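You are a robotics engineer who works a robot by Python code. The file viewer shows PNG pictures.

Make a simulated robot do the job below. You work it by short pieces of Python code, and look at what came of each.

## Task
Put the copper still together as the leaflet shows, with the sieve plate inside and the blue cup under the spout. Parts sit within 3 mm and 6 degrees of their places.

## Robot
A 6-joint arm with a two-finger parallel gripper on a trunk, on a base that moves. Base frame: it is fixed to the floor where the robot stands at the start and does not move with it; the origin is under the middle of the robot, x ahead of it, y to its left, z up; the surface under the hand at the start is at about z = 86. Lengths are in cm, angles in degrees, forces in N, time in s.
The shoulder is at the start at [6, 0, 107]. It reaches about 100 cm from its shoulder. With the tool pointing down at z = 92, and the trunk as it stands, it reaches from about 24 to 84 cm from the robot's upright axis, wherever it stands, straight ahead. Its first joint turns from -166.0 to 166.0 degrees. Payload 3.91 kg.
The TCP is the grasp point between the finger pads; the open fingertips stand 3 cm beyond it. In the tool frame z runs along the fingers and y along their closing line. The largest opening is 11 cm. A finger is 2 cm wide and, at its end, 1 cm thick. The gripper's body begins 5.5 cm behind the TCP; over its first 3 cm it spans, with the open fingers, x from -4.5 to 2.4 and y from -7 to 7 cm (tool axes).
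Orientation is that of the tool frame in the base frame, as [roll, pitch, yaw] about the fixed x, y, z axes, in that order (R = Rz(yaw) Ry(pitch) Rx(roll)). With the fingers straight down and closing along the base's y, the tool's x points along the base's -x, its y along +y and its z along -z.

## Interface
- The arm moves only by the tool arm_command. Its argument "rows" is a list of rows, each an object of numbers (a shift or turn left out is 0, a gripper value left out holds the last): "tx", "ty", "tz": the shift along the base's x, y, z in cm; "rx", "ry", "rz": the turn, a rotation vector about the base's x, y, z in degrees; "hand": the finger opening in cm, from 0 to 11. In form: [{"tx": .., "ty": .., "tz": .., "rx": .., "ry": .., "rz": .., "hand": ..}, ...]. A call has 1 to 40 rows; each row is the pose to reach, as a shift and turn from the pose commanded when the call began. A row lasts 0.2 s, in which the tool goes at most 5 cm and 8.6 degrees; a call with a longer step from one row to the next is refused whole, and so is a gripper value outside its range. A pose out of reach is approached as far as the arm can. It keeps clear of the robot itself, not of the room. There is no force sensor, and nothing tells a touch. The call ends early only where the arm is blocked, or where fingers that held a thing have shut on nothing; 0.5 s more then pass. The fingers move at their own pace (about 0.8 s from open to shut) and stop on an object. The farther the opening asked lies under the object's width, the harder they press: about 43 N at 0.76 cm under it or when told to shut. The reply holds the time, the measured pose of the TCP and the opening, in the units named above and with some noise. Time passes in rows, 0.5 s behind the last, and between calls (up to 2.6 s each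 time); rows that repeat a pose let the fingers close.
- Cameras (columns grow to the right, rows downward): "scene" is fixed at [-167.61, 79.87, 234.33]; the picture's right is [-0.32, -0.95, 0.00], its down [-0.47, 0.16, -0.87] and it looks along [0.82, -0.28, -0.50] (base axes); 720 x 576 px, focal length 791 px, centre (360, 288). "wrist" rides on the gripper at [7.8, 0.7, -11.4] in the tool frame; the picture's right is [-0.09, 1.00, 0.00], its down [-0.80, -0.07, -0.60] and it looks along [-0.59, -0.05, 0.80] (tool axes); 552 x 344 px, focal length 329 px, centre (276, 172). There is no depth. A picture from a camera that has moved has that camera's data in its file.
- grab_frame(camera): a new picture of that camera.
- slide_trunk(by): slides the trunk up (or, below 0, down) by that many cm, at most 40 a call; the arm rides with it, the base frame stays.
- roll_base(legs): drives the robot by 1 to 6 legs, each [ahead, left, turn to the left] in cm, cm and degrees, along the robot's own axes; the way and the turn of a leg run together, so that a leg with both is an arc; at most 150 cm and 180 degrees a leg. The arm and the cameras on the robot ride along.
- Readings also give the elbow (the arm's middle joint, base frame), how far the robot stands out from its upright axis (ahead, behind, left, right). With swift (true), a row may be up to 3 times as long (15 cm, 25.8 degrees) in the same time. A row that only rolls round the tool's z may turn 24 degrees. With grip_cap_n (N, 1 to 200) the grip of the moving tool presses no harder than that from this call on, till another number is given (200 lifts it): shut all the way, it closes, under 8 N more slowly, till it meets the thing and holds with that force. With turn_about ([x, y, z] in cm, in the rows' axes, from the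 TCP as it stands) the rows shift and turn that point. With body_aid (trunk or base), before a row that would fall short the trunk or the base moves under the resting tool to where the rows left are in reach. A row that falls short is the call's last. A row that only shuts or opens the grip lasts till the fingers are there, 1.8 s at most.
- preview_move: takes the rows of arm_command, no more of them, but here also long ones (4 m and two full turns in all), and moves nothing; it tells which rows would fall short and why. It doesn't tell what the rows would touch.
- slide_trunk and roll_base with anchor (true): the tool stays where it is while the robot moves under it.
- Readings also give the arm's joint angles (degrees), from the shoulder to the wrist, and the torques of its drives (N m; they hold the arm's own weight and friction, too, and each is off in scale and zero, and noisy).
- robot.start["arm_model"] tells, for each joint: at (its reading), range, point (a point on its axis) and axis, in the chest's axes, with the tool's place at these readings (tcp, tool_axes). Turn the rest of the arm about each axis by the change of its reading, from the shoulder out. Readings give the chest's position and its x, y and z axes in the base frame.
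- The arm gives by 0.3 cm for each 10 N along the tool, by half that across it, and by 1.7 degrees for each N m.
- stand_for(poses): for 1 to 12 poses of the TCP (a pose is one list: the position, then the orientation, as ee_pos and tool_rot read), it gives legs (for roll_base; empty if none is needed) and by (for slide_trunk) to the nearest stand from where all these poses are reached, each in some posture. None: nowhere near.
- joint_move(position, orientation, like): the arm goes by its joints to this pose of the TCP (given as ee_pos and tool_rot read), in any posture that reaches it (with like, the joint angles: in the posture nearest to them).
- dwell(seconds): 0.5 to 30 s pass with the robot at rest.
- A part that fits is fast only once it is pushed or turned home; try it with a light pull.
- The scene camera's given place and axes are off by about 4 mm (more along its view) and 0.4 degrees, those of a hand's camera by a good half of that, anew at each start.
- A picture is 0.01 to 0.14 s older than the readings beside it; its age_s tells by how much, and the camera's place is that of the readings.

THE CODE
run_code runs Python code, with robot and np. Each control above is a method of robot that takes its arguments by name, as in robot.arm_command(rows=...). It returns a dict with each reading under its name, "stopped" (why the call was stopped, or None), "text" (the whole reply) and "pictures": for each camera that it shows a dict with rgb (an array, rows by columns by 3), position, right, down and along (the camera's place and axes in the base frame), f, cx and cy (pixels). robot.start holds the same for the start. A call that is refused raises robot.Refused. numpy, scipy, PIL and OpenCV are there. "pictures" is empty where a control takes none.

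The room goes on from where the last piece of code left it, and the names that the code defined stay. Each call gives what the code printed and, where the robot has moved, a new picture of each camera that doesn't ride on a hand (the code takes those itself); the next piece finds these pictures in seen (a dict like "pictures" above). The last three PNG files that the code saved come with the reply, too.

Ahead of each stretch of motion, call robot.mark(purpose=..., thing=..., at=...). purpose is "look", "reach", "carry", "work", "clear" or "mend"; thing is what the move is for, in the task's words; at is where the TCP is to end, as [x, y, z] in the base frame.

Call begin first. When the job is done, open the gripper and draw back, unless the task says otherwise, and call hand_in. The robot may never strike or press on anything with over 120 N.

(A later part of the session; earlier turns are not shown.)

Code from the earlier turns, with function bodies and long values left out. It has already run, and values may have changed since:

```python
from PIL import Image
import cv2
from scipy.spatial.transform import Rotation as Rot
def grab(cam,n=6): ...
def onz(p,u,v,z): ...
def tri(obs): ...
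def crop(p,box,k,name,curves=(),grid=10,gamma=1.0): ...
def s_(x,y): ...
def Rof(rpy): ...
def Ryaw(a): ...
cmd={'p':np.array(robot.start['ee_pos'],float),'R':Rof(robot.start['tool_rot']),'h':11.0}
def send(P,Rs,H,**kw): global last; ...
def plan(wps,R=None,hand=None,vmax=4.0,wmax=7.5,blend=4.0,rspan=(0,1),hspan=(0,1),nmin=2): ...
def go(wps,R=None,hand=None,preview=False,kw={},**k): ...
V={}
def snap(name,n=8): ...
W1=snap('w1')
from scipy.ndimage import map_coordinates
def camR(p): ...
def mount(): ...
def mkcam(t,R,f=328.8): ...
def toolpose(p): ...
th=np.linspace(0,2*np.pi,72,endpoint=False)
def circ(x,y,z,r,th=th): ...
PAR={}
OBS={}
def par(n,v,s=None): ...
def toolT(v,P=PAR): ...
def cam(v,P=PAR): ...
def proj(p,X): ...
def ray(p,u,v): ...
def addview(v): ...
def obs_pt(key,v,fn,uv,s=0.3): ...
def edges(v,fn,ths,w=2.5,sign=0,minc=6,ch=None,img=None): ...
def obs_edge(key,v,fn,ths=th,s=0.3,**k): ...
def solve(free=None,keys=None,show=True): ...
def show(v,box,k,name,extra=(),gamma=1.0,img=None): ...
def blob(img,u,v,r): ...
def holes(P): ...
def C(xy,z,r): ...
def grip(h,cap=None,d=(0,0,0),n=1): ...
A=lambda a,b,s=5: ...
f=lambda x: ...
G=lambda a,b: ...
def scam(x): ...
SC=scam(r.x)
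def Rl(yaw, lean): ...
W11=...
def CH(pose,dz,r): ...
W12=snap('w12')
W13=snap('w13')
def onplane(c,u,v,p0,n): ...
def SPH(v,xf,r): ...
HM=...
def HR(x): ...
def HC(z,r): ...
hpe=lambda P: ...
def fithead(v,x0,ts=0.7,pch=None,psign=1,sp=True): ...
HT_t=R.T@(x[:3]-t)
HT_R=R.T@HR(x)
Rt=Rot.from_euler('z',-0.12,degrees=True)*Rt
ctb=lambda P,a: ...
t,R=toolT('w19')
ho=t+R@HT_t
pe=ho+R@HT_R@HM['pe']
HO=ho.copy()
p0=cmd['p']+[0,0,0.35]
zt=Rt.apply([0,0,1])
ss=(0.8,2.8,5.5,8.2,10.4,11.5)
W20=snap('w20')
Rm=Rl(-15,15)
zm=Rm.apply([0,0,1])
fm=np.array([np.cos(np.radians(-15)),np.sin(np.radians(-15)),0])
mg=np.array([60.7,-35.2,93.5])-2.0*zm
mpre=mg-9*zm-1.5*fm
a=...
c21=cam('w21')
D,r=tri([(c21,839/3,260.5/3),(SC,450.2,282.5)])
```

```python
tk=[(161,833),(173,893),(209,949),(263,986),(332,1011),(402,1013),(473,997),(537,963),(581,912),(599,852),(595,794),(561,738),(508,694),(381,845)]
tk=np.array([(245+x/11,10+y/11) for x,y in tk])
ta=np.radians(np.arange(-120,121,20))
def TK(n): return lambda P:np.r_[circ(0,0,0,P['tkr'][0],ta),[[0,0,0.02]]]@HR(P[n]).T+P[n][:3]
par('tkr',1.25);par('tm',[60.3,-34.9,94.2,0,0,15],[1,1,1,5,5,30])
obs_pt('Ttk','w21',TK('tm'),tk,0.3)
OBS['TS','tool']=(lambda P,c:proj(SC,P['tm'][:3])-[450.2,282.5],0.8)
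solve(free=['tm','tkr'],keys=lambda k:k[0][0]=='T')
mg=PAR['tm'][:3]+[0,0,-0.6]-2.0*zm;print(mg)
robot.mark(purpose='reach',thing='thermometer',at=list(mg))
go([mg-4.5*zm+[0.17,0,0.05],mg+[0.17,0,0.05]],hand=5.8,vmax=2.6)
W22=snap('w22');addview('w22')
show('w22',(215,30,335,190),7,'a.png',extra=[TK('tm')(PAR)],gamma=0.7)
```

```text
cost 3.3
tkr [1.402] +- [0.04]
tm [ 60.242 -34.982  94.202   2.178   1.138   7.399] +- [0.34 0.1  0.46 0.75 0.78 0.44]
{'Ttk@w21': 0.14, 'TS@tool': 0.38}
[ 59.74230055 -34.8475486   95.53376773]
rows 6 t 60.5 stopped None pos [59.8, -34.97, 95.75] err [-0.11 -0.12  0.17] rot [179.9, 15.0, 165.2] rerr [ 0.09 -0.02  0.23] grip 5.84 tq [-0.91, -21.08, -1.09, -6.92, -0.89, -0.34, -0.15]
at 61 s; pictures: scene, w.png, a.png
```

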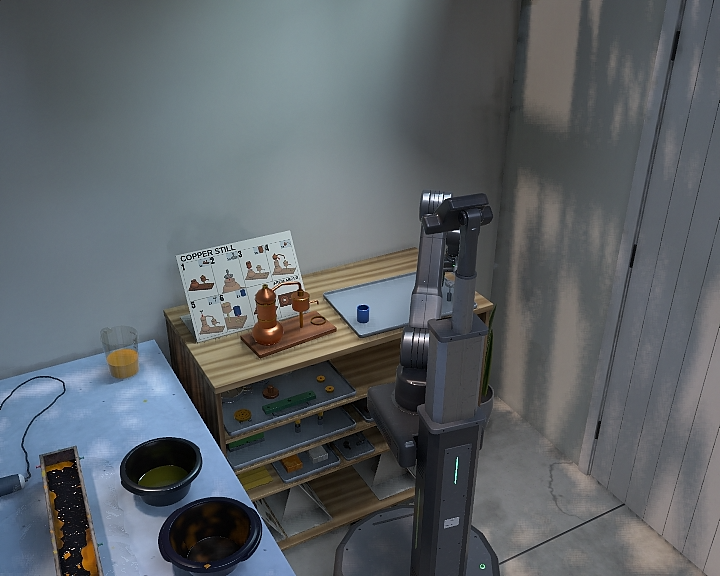

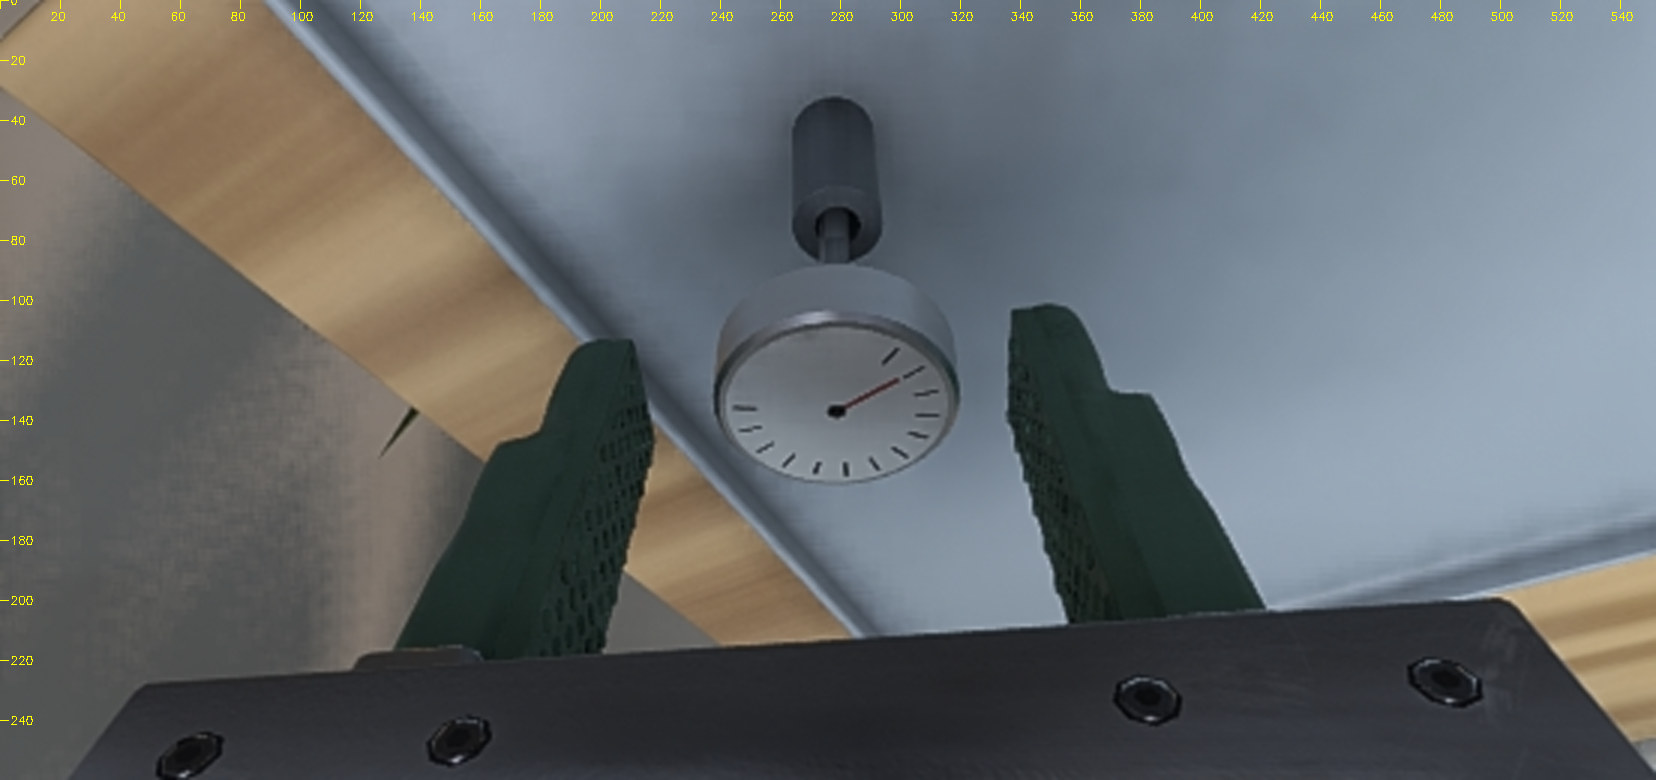

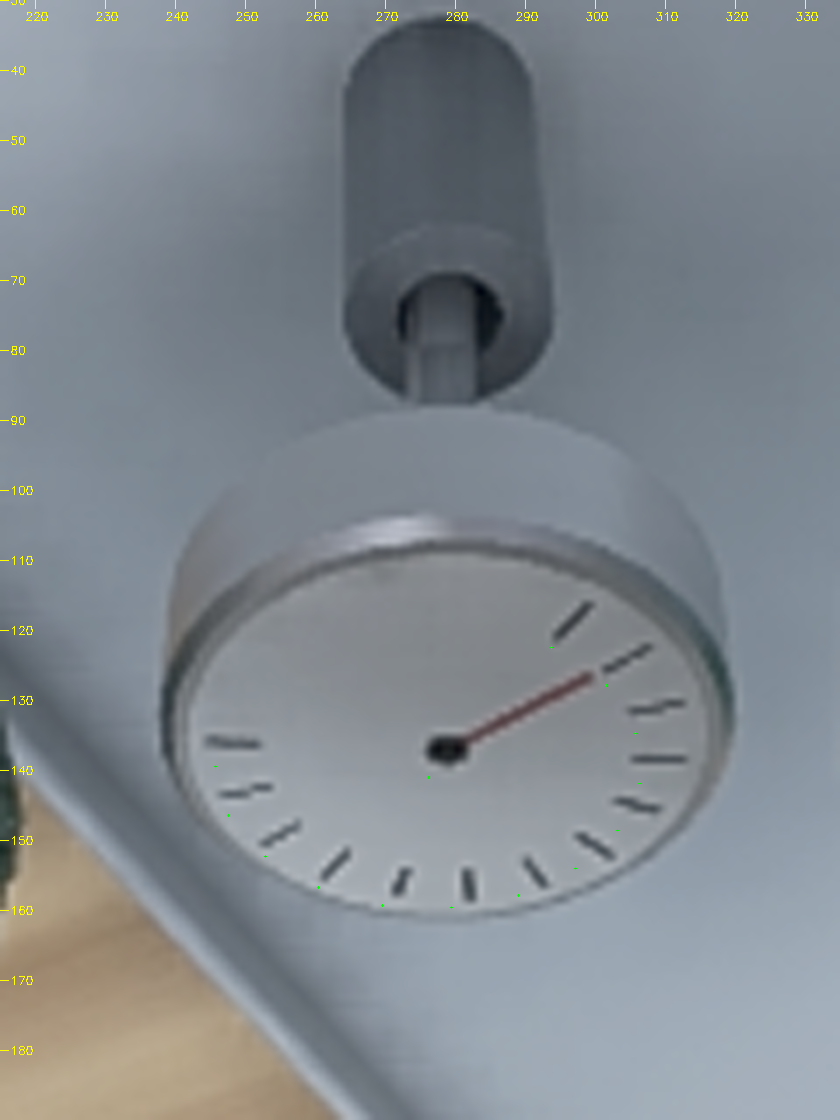

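```python
tk2=[(233,742),(245,791),(279,833),(336,864),(402,883),(468,885),(536,874),(595,846),(637,804),(660,759),(657,707),(628,659),(573,622),(447,750)]
tk2=np.array([(215+x/7,30+y/7) for x,y in tk2])
obs_pt('Ttk','w22',TK('tm'),tk2,0.3)
solve(free=['tm','tkr','n_w21','n_w22'],keys=lambda k:k[0][0]=='T',show=False)
def TCi(n,z,r): return lambda P,a:circ(0,0,P[z][0] if isinstance(z,str) else z,P[r][0],a)@HR(P[n]).T+P[n][:3]
par('hol',[60.2,-34.8]);par('holz',89.45);par('holri',0.42);par('holro',0.82);par('holb',86.48,0.08);par('tdr',1.88);par('tdz',-1.3);par('tfr',1.7)
for it in range(2):
    w=3 if it==0 else 1.5
    obs_edge('Thi','w22',C('hol','holz','holri'),sign=1,w=w,ths=A(50,280,10),minc=3)
    obs_edge('Thi','w21',C('hol','holz','holri'),sign=1,w=w,ths=A(70,260,10),minc=3)
    obs_edge('Tho','w22',C('hol','holz','holro'),sign=1,w=w,ths=np.r_[A(15,75,10),A(260,315,10)],minc=3)
    for v in('w21','w22'):
        obs_edge('Thb',v,C('hol','holb','holro'),sign=1,w=w,ths=A(85,250,10),minc=3)
    obs_edge('Tf','w22',TCi('tm',0,'tfr'),sign=-1,w=w,ths=A(100,220),minc=3)
    obs_edge('Tdb','w22',TCi('tm','tdz','tdr'),w=w,ths=A(80,240),minc=3)
    solve(free=['tm','tkr','n_w21','n_w22','hol','holz','holri','holro','holb','tdr','tdz','tfr'],keys=lambda k:k[0][0]=='T',show=it==1)
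t,R=toolT('w22');print('dial mid in tool',R.T@(PAR['tm'][:3]+[0,0,-0.65]-t),'holder axis in tool',R.T@(np.r_[PAR['hol'],PAR['tm'][2]-0.65]-t))
show('w22',(215,25,335,170),7,'a.png',gamma=0.7)
```

```text
cost 22.0
n_w21 [-0.049  0.088 -0.014  0.033  0.026  0.002] +- [0.05 0.04 0.05 0.06 0.07 0.08]
tkr [1.414] +- [0.01]
tm [ 60.277 -34.915  94.061   1.833   1.26    7.216] +- [0.09 0.05 0.1  0.24 0.31 0.2 ]
n_w22 [ 0.056 -0.082  0.013 -0.068  0.012  0.006] +- [0.05 0.04 0.05 0.06 0.07 0.08]
hol [ 60.177 -34.729] +- [0.07 0.05]
holz [89.518] +- [0.07]
holri [0.413] +- [0.01]
holro [0.817] +- [0.01]
holb [86.494] +- [0.08]
tdr [1.9] +- [0.02]
tdz [-1.149] +- [0.02]
tfr [1.717] +- [0.01]
{'Ttk@w21': 0.15, 'TS@tool': 0.39, 'Ttk@w22': 0.17, 'Thi@w22': 0.12, 'Thi@w21': 0.18, 'Tho@w22': 0.11, 'Thb@w21': 0.11, 'Thb@w22': 0.1, 'Tf@w22': 0.11, 'Tdb@w22': 0.19}
dial mid in tool [0.24318743 0.1910337  2.41006486] holder axis in tool [0.382697   0.3459083  2.37293575]
at 61 s; pictures: a.png
```

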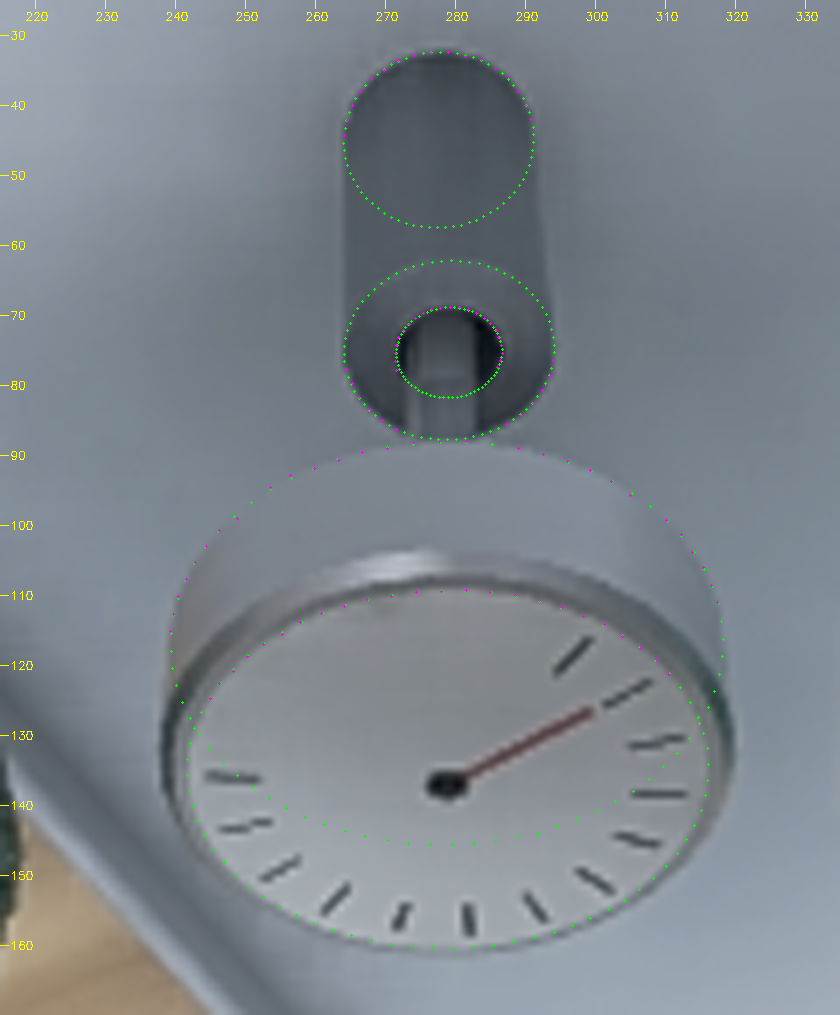

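```python
outs=[]
for p,ctr,ex_,ey_ in [(W12,(95+319/12,150+313/12),np.array([322,9])/90,np.array([-7,137])/42),(W13,(95+319/12,150+313/12),np.array([322,9])/90,np.array([-7,137])/42),(W11,(105+(978-660)/12,117+303/12),np.array([290,11])/90,np.array([-9,125])/42),(W1,(1604/3,432/3),np.array([3.75,-0.85]),np.array([1.3,2.85]))]:
    g=np.linspace(-2.4,2.4,300);xx,yy=np.meshgrid(g,g)
    U=ctr[0]+xx*ex_[0]+yy*ey_[0]-.5;Vv=ctr[1]+xx*ex_[1]+yy*ey_[1]-.5
    im=np.stack([map_coordinates(p['rgb'][...,k].astype(float),[Vv,U],order=3) for k in range(3)],-1)
    rr=np.hypot(xx,yy);gch=im[...,1];bg=np.median(gch[rr<1.2])
    m=(rr<0.3);w=np.clip(bg-gch,0,None)**3*m;cx,cy=(xx*w).sum()/w.sum(),(yy*w).sum()/w.sum()
    an_=np.degrees(np.arctan2(-yy,xx));m=(rr>0.55)&(rr<1.2)&(abs(an_-15)<35);w=np.clip(bg-gch-4,0,None)*m
    print(round(cx,2),round(cy,2),(an_*w).sum()/w.sum())
    o=np.clip((im-bg)*3+200,0,255).astype(np.uint8).copy()
    for a_ in (10,20): cv2.line(o,(150+int(85*np.cos(np.radians(a_))),150-int(85*np.sin(np.radians(a_)))),(150+int(140*np.cos(np.radians(a_))),150-int(140*np.sin(np.radians(a_)))),(0,255,0),1)
    outs.append(o)
Image.fromarray(np.concatenate(outs,1)).save('a.png')
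```

```text
0.08 -0.0 15.329429533895551
0.08 -0.08 14.978715172788096
0.01 0.03 22.64669169860342
0.0 -0.06 12.585698024966607
at 61 s; pictures: a.png
```

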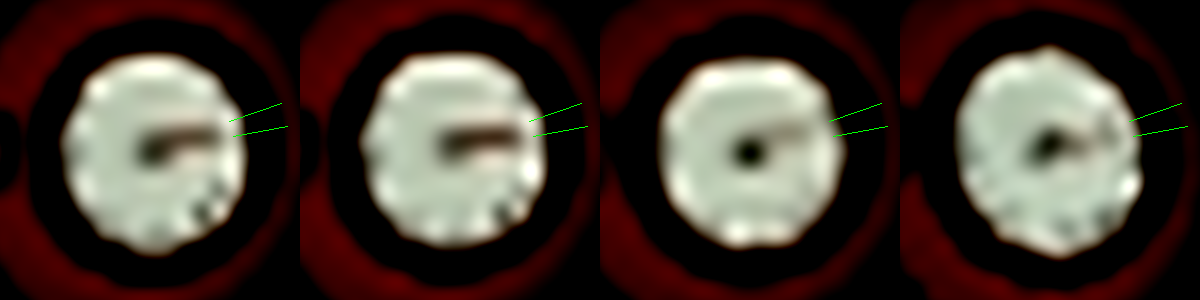

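```python
t,R=toolT('w22');d=R@np.array([0.22,0.27,0.42]);print(d)
robot.mark(purpose='reach',thing='thermometer',at=list(t+d))
r=grip(0,cap=25,d=d)
W23=snap('w23');addview('w23')
def ticks(v,uv):
    g=V[v]['rgb'].astype(float).mean(2)
    dk=np.clip(cv2.morphologyEx(cv2.GaussianBlur(g,(0,0),0.5),cv2.MORPH_CLOSE,np.ones((9,9)))-g-10,0,None)
    uv=np.array(uv);c=np.array(blob(V[v]['rgb'],*uv[-1],7));c=np.array(blob(V[v]['rgb'],*c,3.8));uv=uv+c-uv[-1];out=[]
    for q in uv[:-1]:
        for it in range(3):
            e=(q-c);L=np.linalg.norm(e);e=e/L
            yy,xx=np.mgrid[int(q[1]-8):int(q[1]+9),int(q[0]-8):int(q[0]+9)];dx=xx+.5-q[0];dy=yy+.5-q[1]
            m=(abs(dx*e[0]+dy*e[1])<0.16*L)&(abs(dx*e[1]-dy*e[0])<2.5);w=dk[yy,xx]*m
            q=q+np.array([(dx*w).sum(),(dy*w).sum()])/w.sum()
        out.append(q)
    return np.array(out+[c])
par('tm2',PAR['tm'],[1,1,1,5,5,10])
tk3=ticks('w23',proj(cam('w23'),TK('tm')(PAR)));print((ticks('w22',tk2)-tk2).round(1).T)
obs_pt('Utk','w23',TK('tm2'),tk3,0.3);solve(free=['tm2'],keys=lambda k:k[0][0]=='U',show=False)
obs_edge('Uf','w23',TCi('tm2',0,'tfr'),sign=-1,w=1.5,ths=A(100,220),minc=3)
obs_edge('Udb','w23',TCi('tm2','tdz','tdr'),w=1.5,ths=A(100,220),minc=3)
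solve(free=['tm2'],keys=lambda k:k[0][0]=='U')
show('w23',(215,25,335,175),7,'a.png',extra=[TK('tm2')(PAR),C('hol','holz','holri')(PAR,th)],gamma=0.7)
```

```text
[-0.03189272  0.28792524 -0.46236556]
rows 2 t 62.1 stopped None pos [59.67, -34.64, 95.22] err [-0.21 -0.08  0.1 ] rot [179.8, 15.2, 165.2] rerr [ 0.14 -0.24  0.25] grip 3.64 tq [-1.48, -21.57, -0.12, -7.01, -1.01, -0.33, -0.23]
[[-0.1  0.2  0.2 -0.1 -0.1  0.1 -0.   0.1  0.1 -0.1 -0.  -0.2 -0.   0.3]
 [ 0.2  0.1  0.3  0.2 -0.1  0.1 -0.1  0.   0.2  0.1  0.1  0.1 -0.1 -0.1]]
cost 9.3
tm2 [ 60.41  -34.818  94.165   0.867   1.372   7.311] +- [0.02 0.01 0.02 0.24 0.2  0.23]
{'Utk@w23': 0.17, 'Uf@w23': 0.13, 'Udb@w23': 0.21}
at 62 s; pictures: scene, w.png, a.png
```

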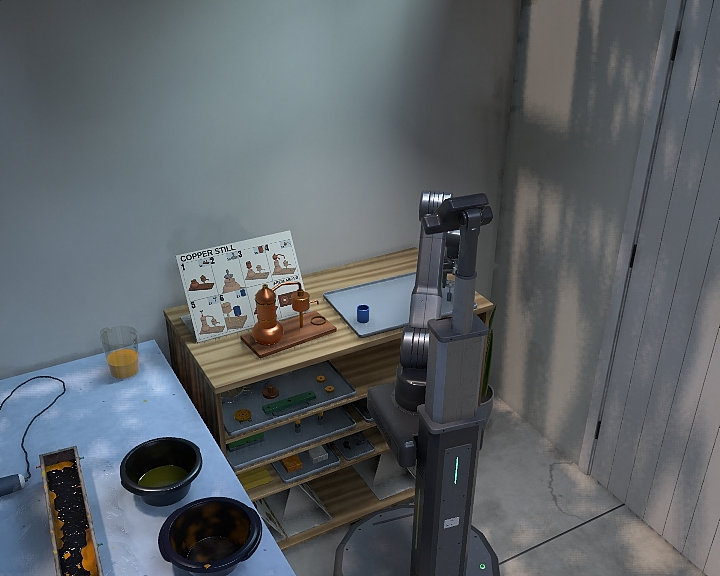

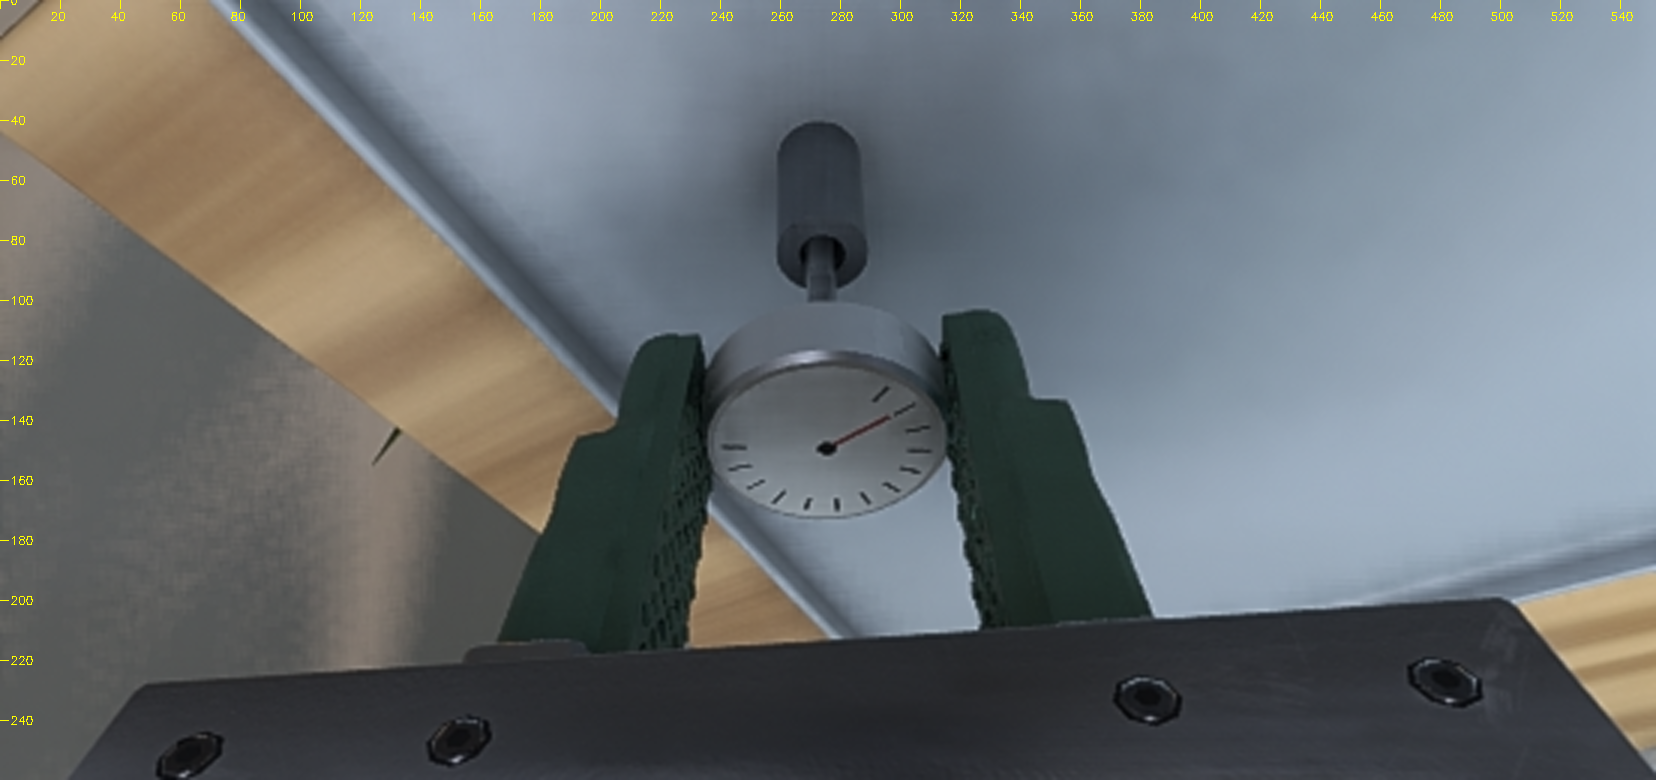

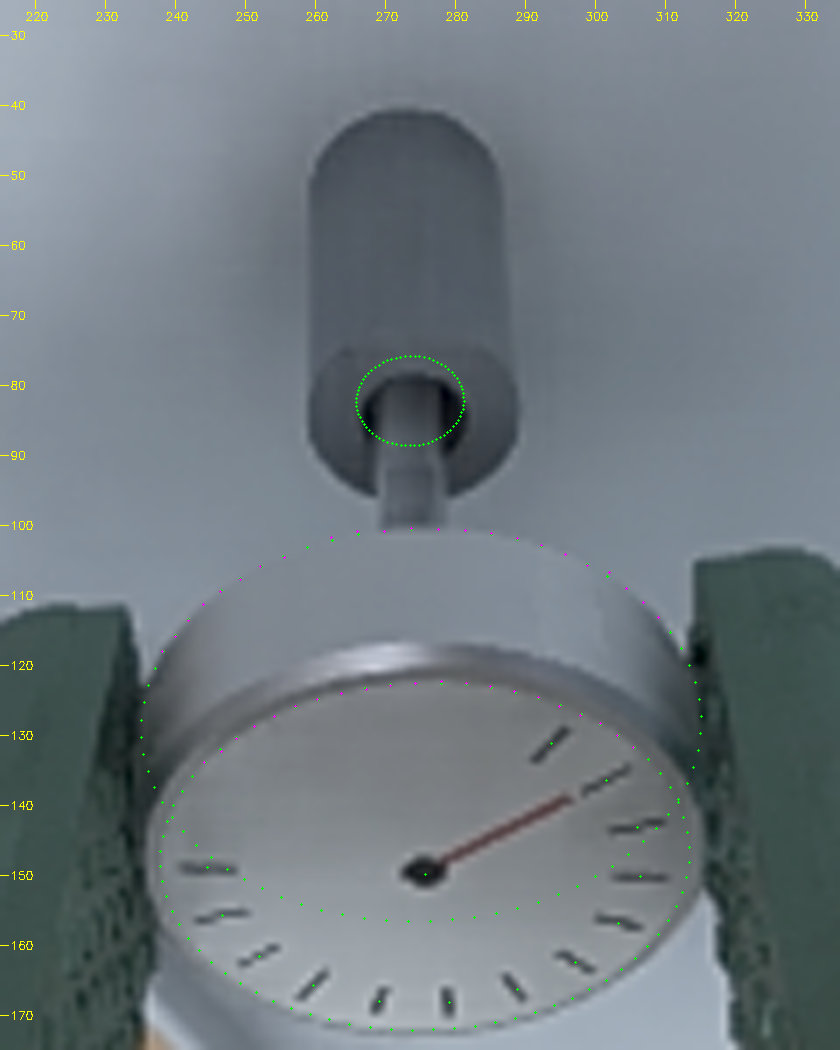

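```python
t,R=toolT('w23');TT_t=R.T@(PAR['tm2'][:3]-t);TT_R=R.T@HR(PAR['tm2'])
Rq=Rot.from_matrix(HR([0,0,0,0,0,20.5])@TT_R.T);print(Rq.as_euler('xyz',degrees=True))
tp=np.array([53.62,34.91,108.44+1.17])-Rq.apply(TT_t);print(tp)
Rq=Rot.from_rotvec([-0.08,0.05,-0.2],degrees=True)*Rq
q=tp+[0.14,0.12,0];p0=cmd['p'].copy()
robot.mark(purpose='carry',thing='thermometer',at=list(tp))
go([p0+[0,0,13],[55.5,8,122],q+[0,0,12],q+[0,0,8.2]],R=Rq,blend=6,rspan=(0.1,0.85),vmax=3.7)
W24=snap('w24');addview('w24');t,R=toolT('w24');print(t)
Rw=R@TT_R;par('tm3',np.r_[t+R@TT_t,-np.degrees(Rw[1,2]),np.degrees(Rw[0,2]),np.degrees(np.arctan2(Rw[1,0],Rw[0,0]))],[1,1,1,5,5,10]);print(PAR['tm3'])
par('tsr',0.25)
show('w24',(215,5,335,175),7,'a.png',extra=[TK('tm3')(PAR),C('ht','htz','hdri')(PAR,th),TCi('tm3',-7.55,'tsr')(PAR,th[::4])],gamma=0.8)
S24=grab('scene',12);crop(S24,(240,245,300,315),14,'b.png')
```

```text
[-179.69440713   16.68225119  178.39802225]
[ 53.02232364  34.91936222 110.73504036]
rows 27 t 68.0 stopped None pos [52.87, 35.37, 118.99] err [-0.29  0.33  0.05] rot [-179.9, 16.4, 178.1] rerr [ 0.29  0.23 -0.04] grip 3.64 tq [-1.46, -17.0, -0.99, -9.51, -1.53, -0.19, -0.3]
[ 52.77846929  35.35640576 119.10876657]
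[ 53.3724209   35.350135   117.98173389   0.28602603   0.18723505
  20.25768968]
at 68 s; pictures: scene, w.png, a.png, b.png
```

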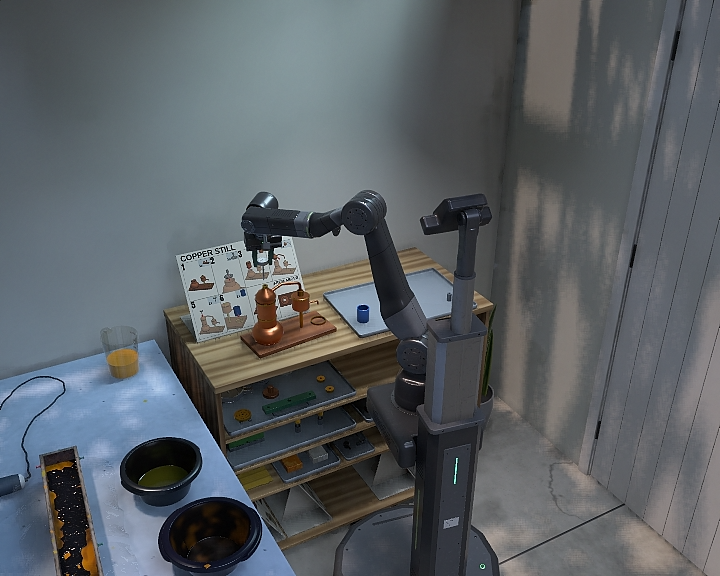

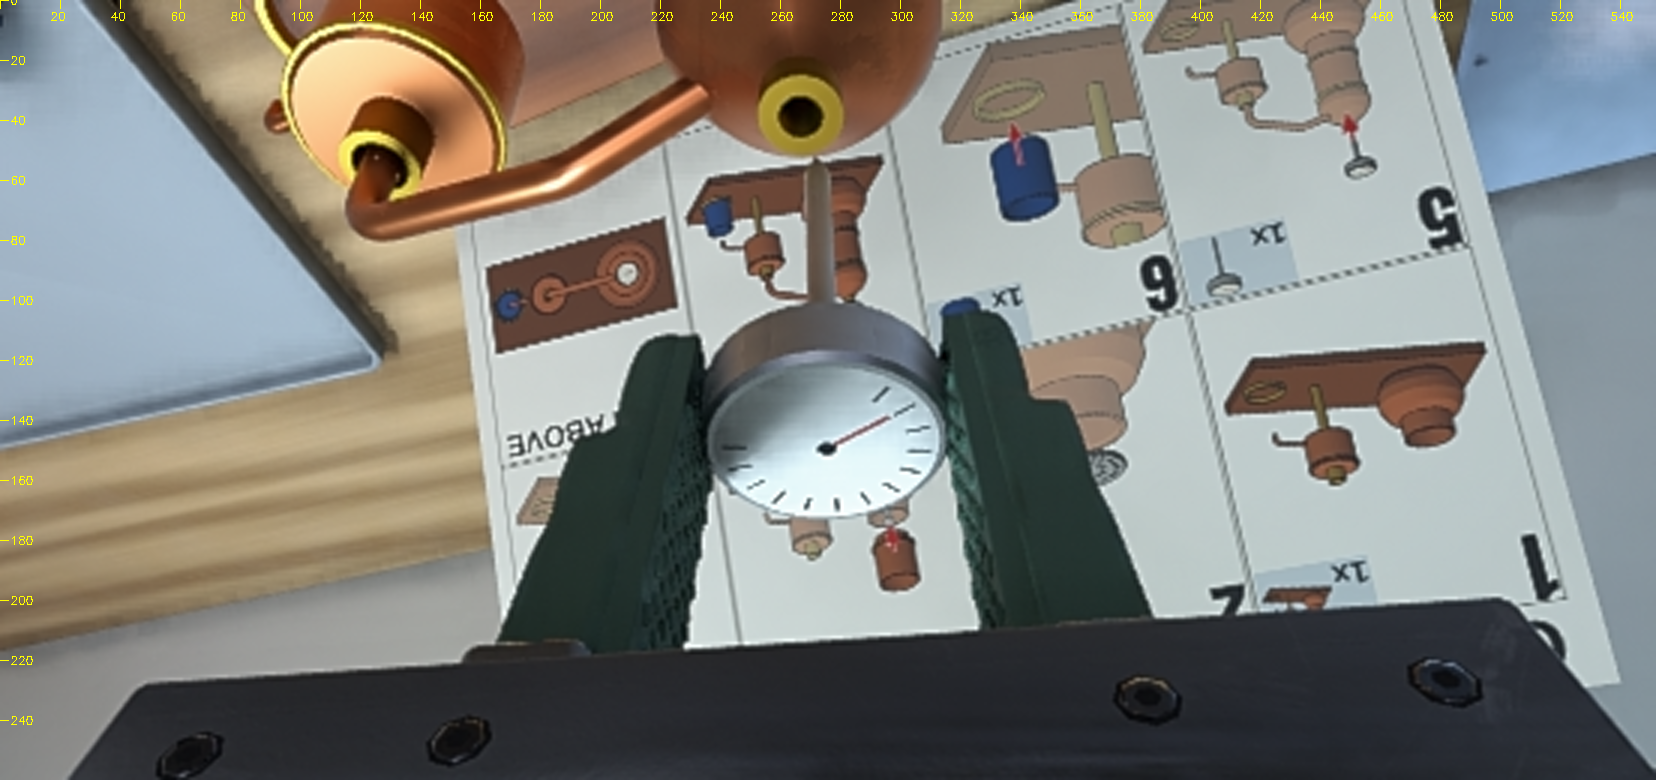

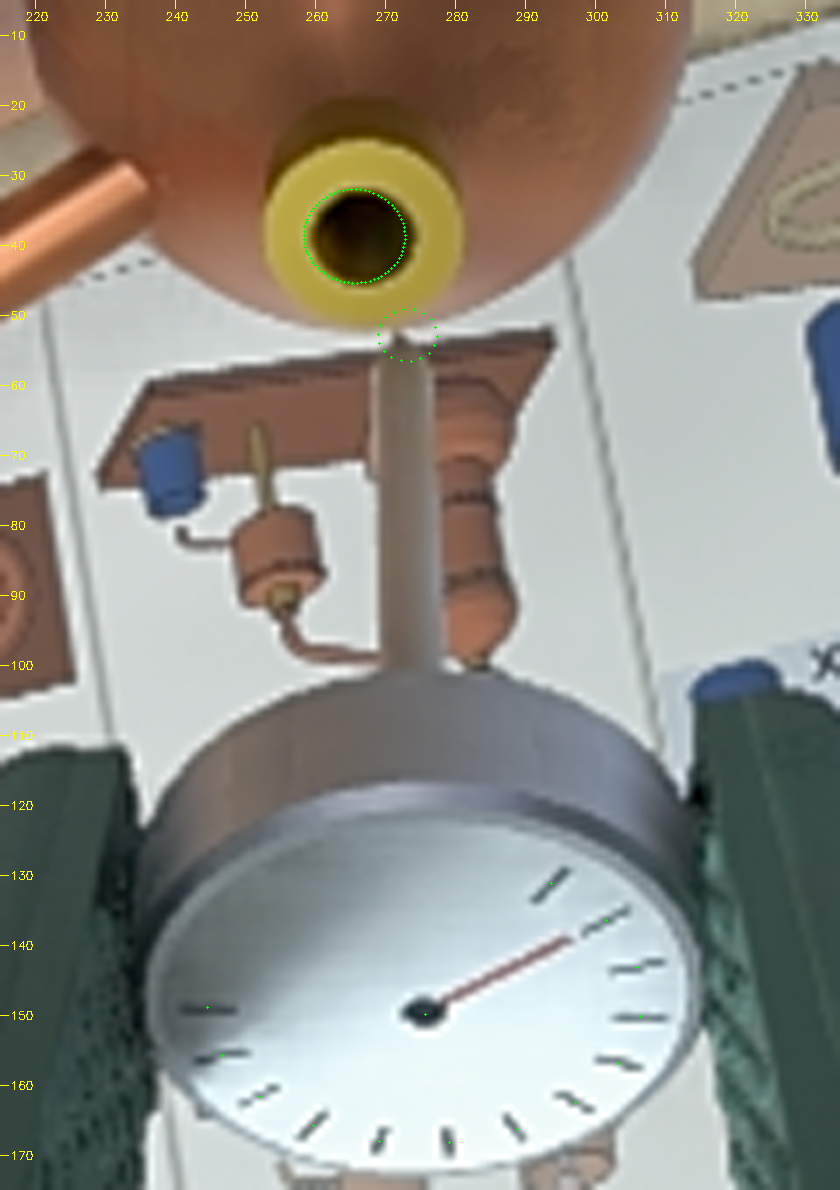

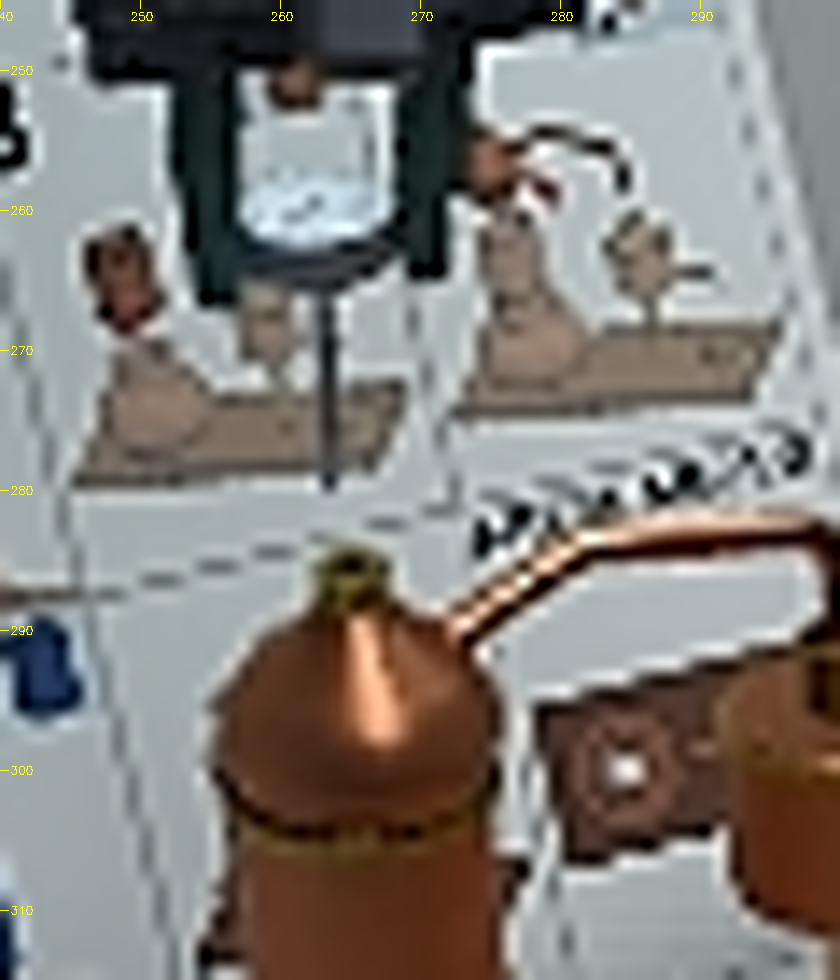

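```python
def tipfit(v):
    par('hx',PAR['ht'])
    for it in range(2):
        w=2.5 if it==0 else 1.5
        obs_edge('Xi',v,C('hx','htz','hdri'),sign=1,w=w,ths=A(60,305,10))
        obs_edge('Xo',v,C('hx','htz','hdro'),sign=-1,ch=[0,1,0],w=w,ths=A(40,325,10),minc=8)
        solve(free=['hx'],keys=lambda k:k[0][0]=='X' and k[1]==v,show=it==1)
    t,R=toolT(v);tip=t+R@TIP;top=t+R@TT_t;print('tip',tip.round(2),'dial',top.round(2),'hole',PAR['hx'].round(2))
    return tip,top
c24=cam('w24');t,R=toolT('w24');tipw=onz(c24,272.0,52.6,PAR['tm3'][2]-7.56);TIP=R.T@(tipw-t)
tip,top=tipfit('w24')
d=np.r_[PAR['hx']-tip[:2],0];print(d)
d=d*np.array([0.8,0.75,0])
p0=cmd['p'].copy()
send([p0+d*0.7+[0,0,-0.5],p0+d+[0,0,-1.3],p0+d+[0,0,-1.7]],[cmd['R']]*3,[None]*3)
W25=snap('w25');addview('w25');tip,top=tipfit('w25')
show('w25',(235,20,315,120),9,'a.png',extra=[tip[None]],gamma=0.8)
```

```text
cost 46.8
hx [53.581 34.997] +- [0.01 0.01]
{'Xi@w24': 0.28, 'Xo@w24': 0.78}
tip [ 53.33  35.32 110.42] dial [ 53.37  35.35 117.98] hole [53.58 35.  ]
[ 0.25262955 -0.32420502  0.        ]
rows 3 t 69.9 stopped None pos [53.13, 34.74, 117.36] err [-0.23 -0.06  0.12] rot [-179.9, 16.4, 178.1] rerr [ 0.29  0.23 -0.04] grip 3.64 tq [-1.34, -17.37, -0.33, -8.72, -1.4, -0.34, -0.14]
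cost 27.1
hx [53.753 34.982] +- [0.01 0.  ]
{'Xi@w25': 0.43, 'Xo@w25': 0.42}
tip [ 53.88  34.68 108.7 ] dial [ 53.93  34.73 116.26] hole [53.75 34.98]
at 70 s; pictures: scene, w.png, a.png
```

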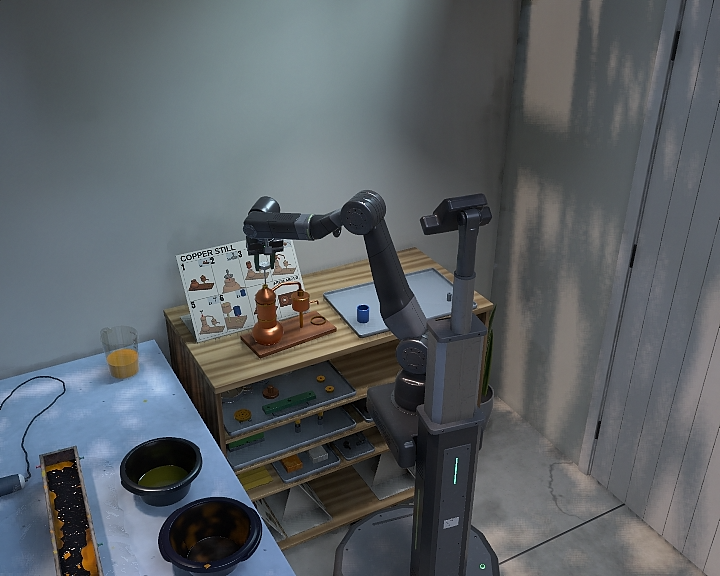

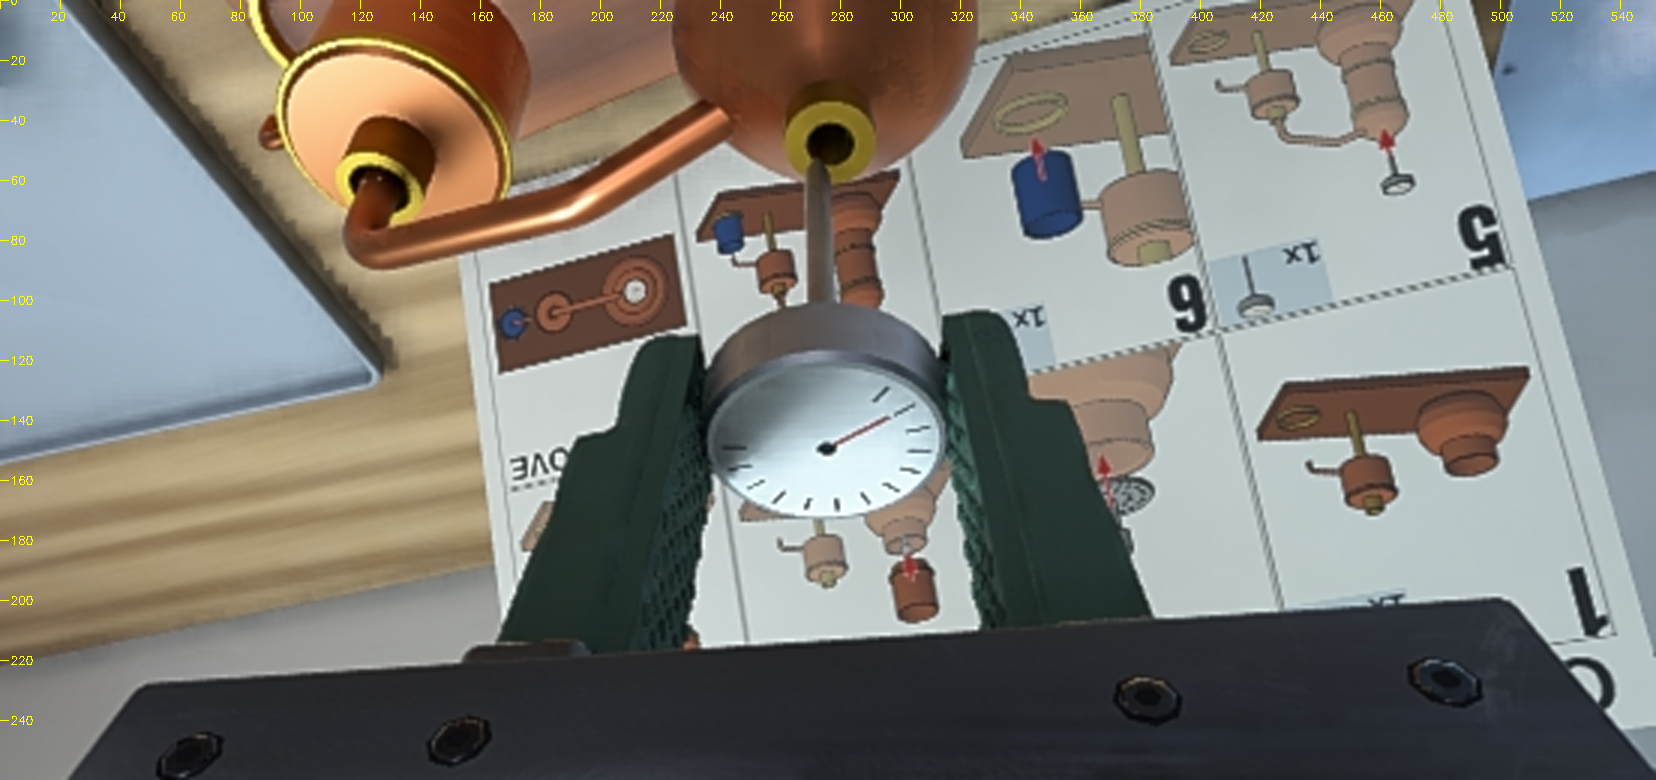

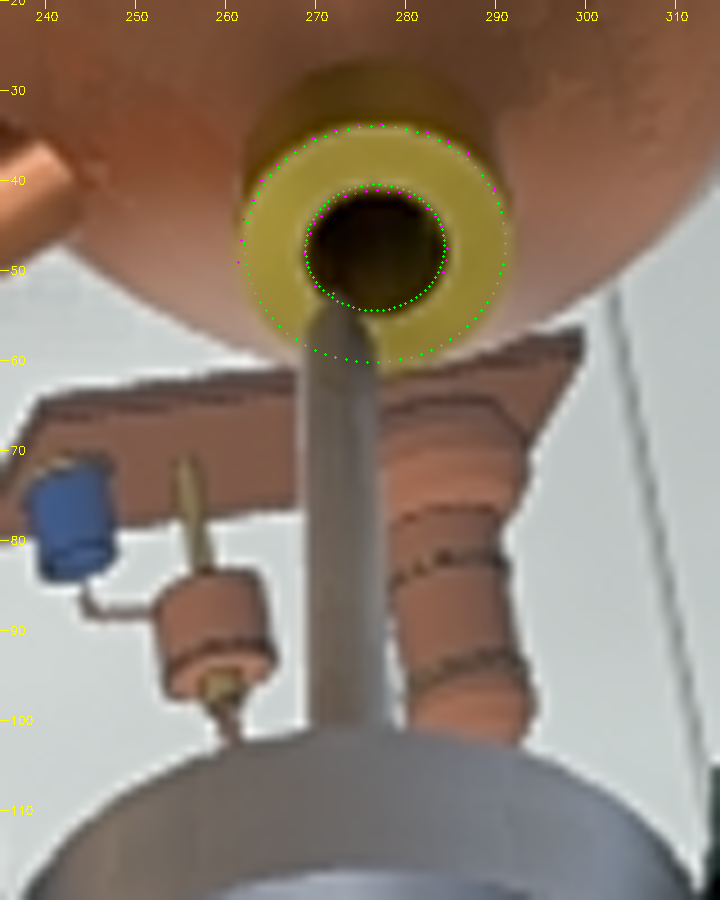

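```python
W26=snap('w26');addview('w26');tip,top=tipfit('w26')
d=np.r_[PAR['hx']-tip[:2],0]*0.85;print(d)
p0=cmd['p'].copy()
send([p0+d,p0+d+[0,0,-0.2],p0+d+[0,0,-0.6]],[cmd['R']]*3,[None]*3)
W27=snap('w27');addview('w27');tip,top=tipfit('w27')
show('w27',(235,20,315,120),9,'a.png',extra=[tip[None]],gamma=0.8)
```

```text
cost 28.9
hx [53.755 34.985] +- [0.01 0.  ]
{'Xi@w26': 0.41, 'Xo@w26': 0.46}
tip [ 53.88  34.68 108.7 ] dial [ 53.93  34.73 116.26] hole [53.75 34.98]
[-0.1075862   0.25571442  0.        ]
rows 3 t 70.7 stopped None pos [53.1, 35.01, 116.59] err [-0.16 -0.04 -0.05] rot [-179.9, 16.4, 178.1] rerr [ 0.29  0.23 -0.04] grip 3.64 tq [-0.68, -16.89, -0.6, -8.42, -1.55, -0.35, -0.23]
cost 37.3
hx [53.585 34.995] +- [0.01 0.  ]
{'Xi@w27': 0.46, 'Xo@w27': 0.56}
tip [ 53.52  35.08 108.18] dial [ 53.57  35.12 115.74] hole [53.58 35.  ]
at 71 s; pictures: scene, w.png, a.png
```

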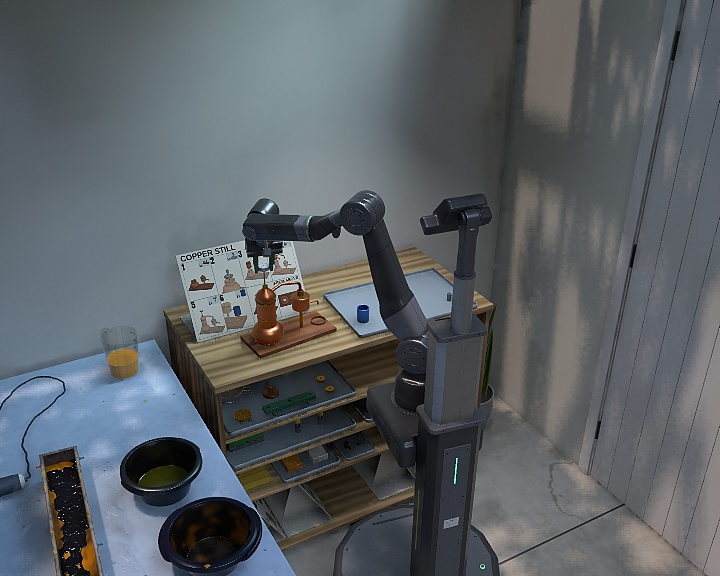

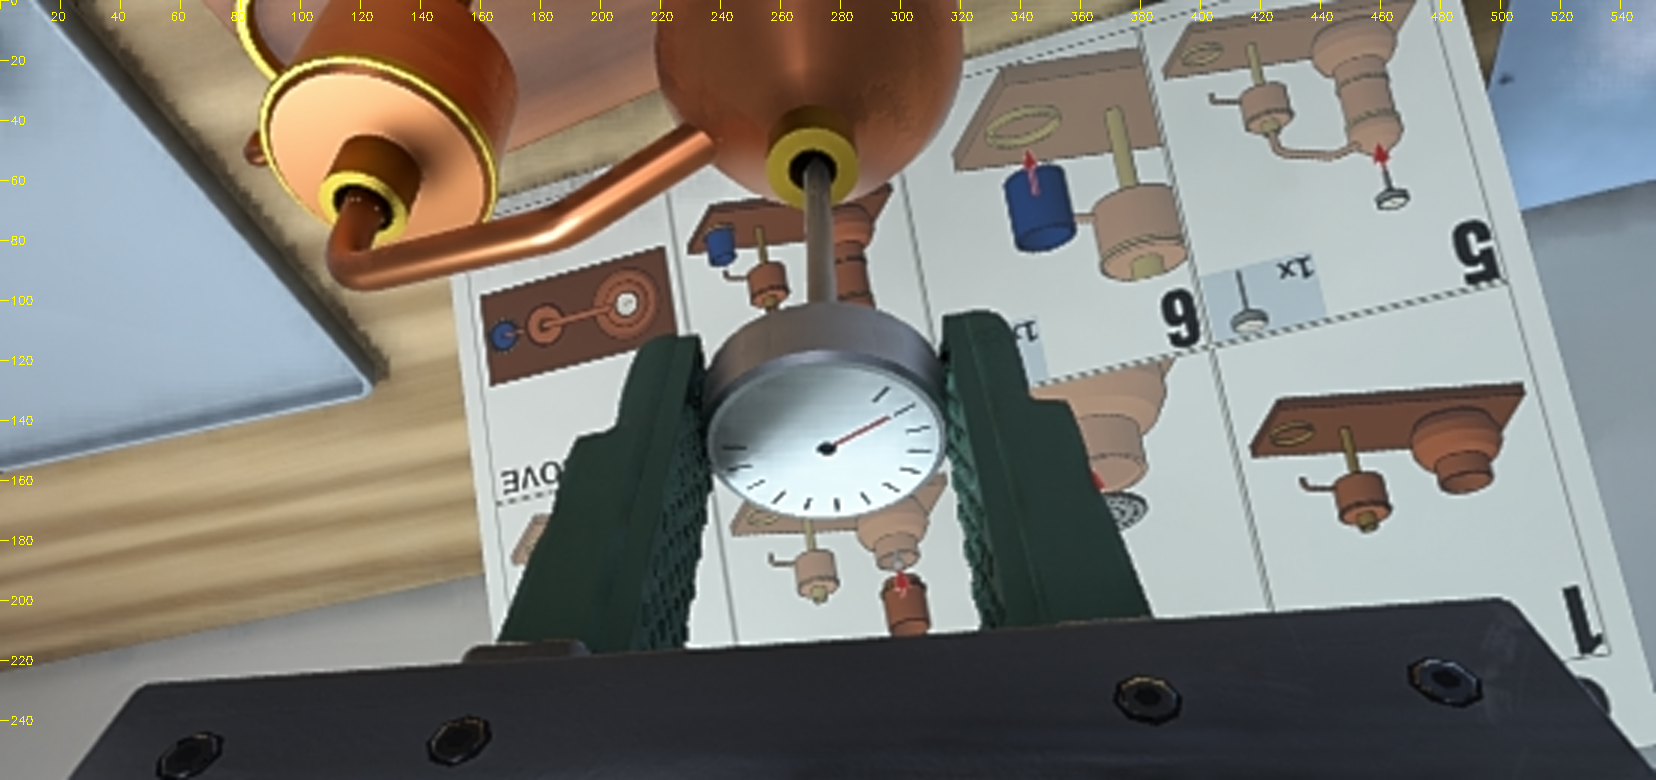

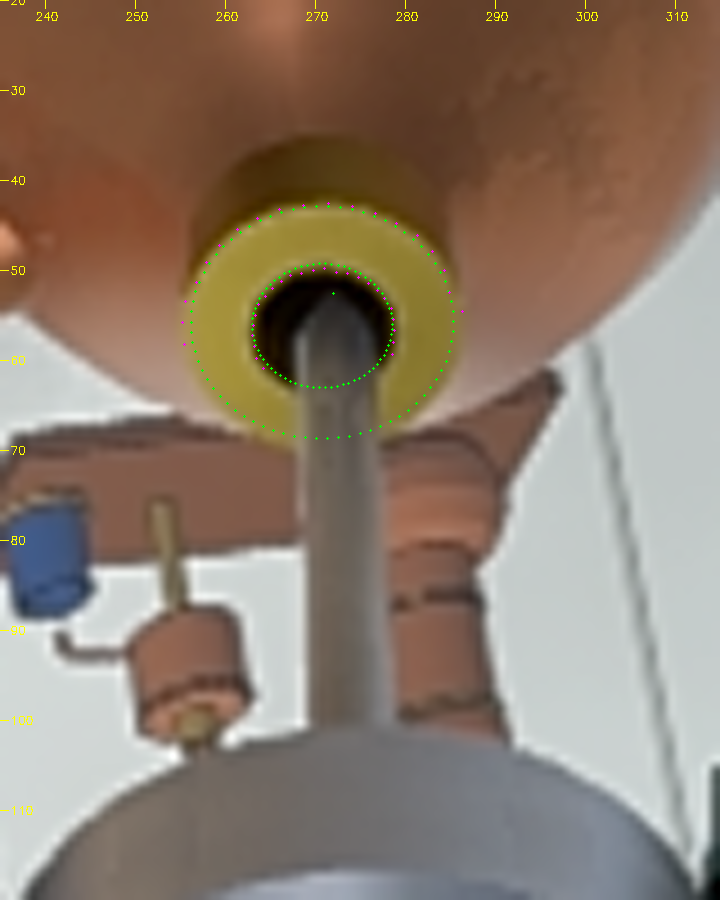

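```python
p0=cmd['p'].copy();d=np.array([0.03,-0.08,0])
zs=[0.5,1.5,2.7,3.9,4.9,5.6,6.0,6.25]
send([p0+d+[0,0,-z] for z in zs],[cmd['R']]*len(zs),[None]*len(zs))
W28=snap('w28');addview('w28');t,R=toolT('w28');print('dial',t+R@TT_t)
S28=grab('scene',12);crop(S28,(240,255,310,325),14,'b.png')
```

```text
rows 8 t 72.6 stopped None pos [53.1, 34.88, 111.28] err [-0.19 -0.09  0.89] rot [-180.0, 17.4, 178.2] rerr [ 0.35 -0.78  0.09] grip 3.65 tq [-1.12, -6.86, -0.63, -0.99, 0.72, 0.69, -0.22]
dial [ 53.77040745  34.86604368 110.17703749]
at 73 s; pictures: scene, w.png, b.png
```

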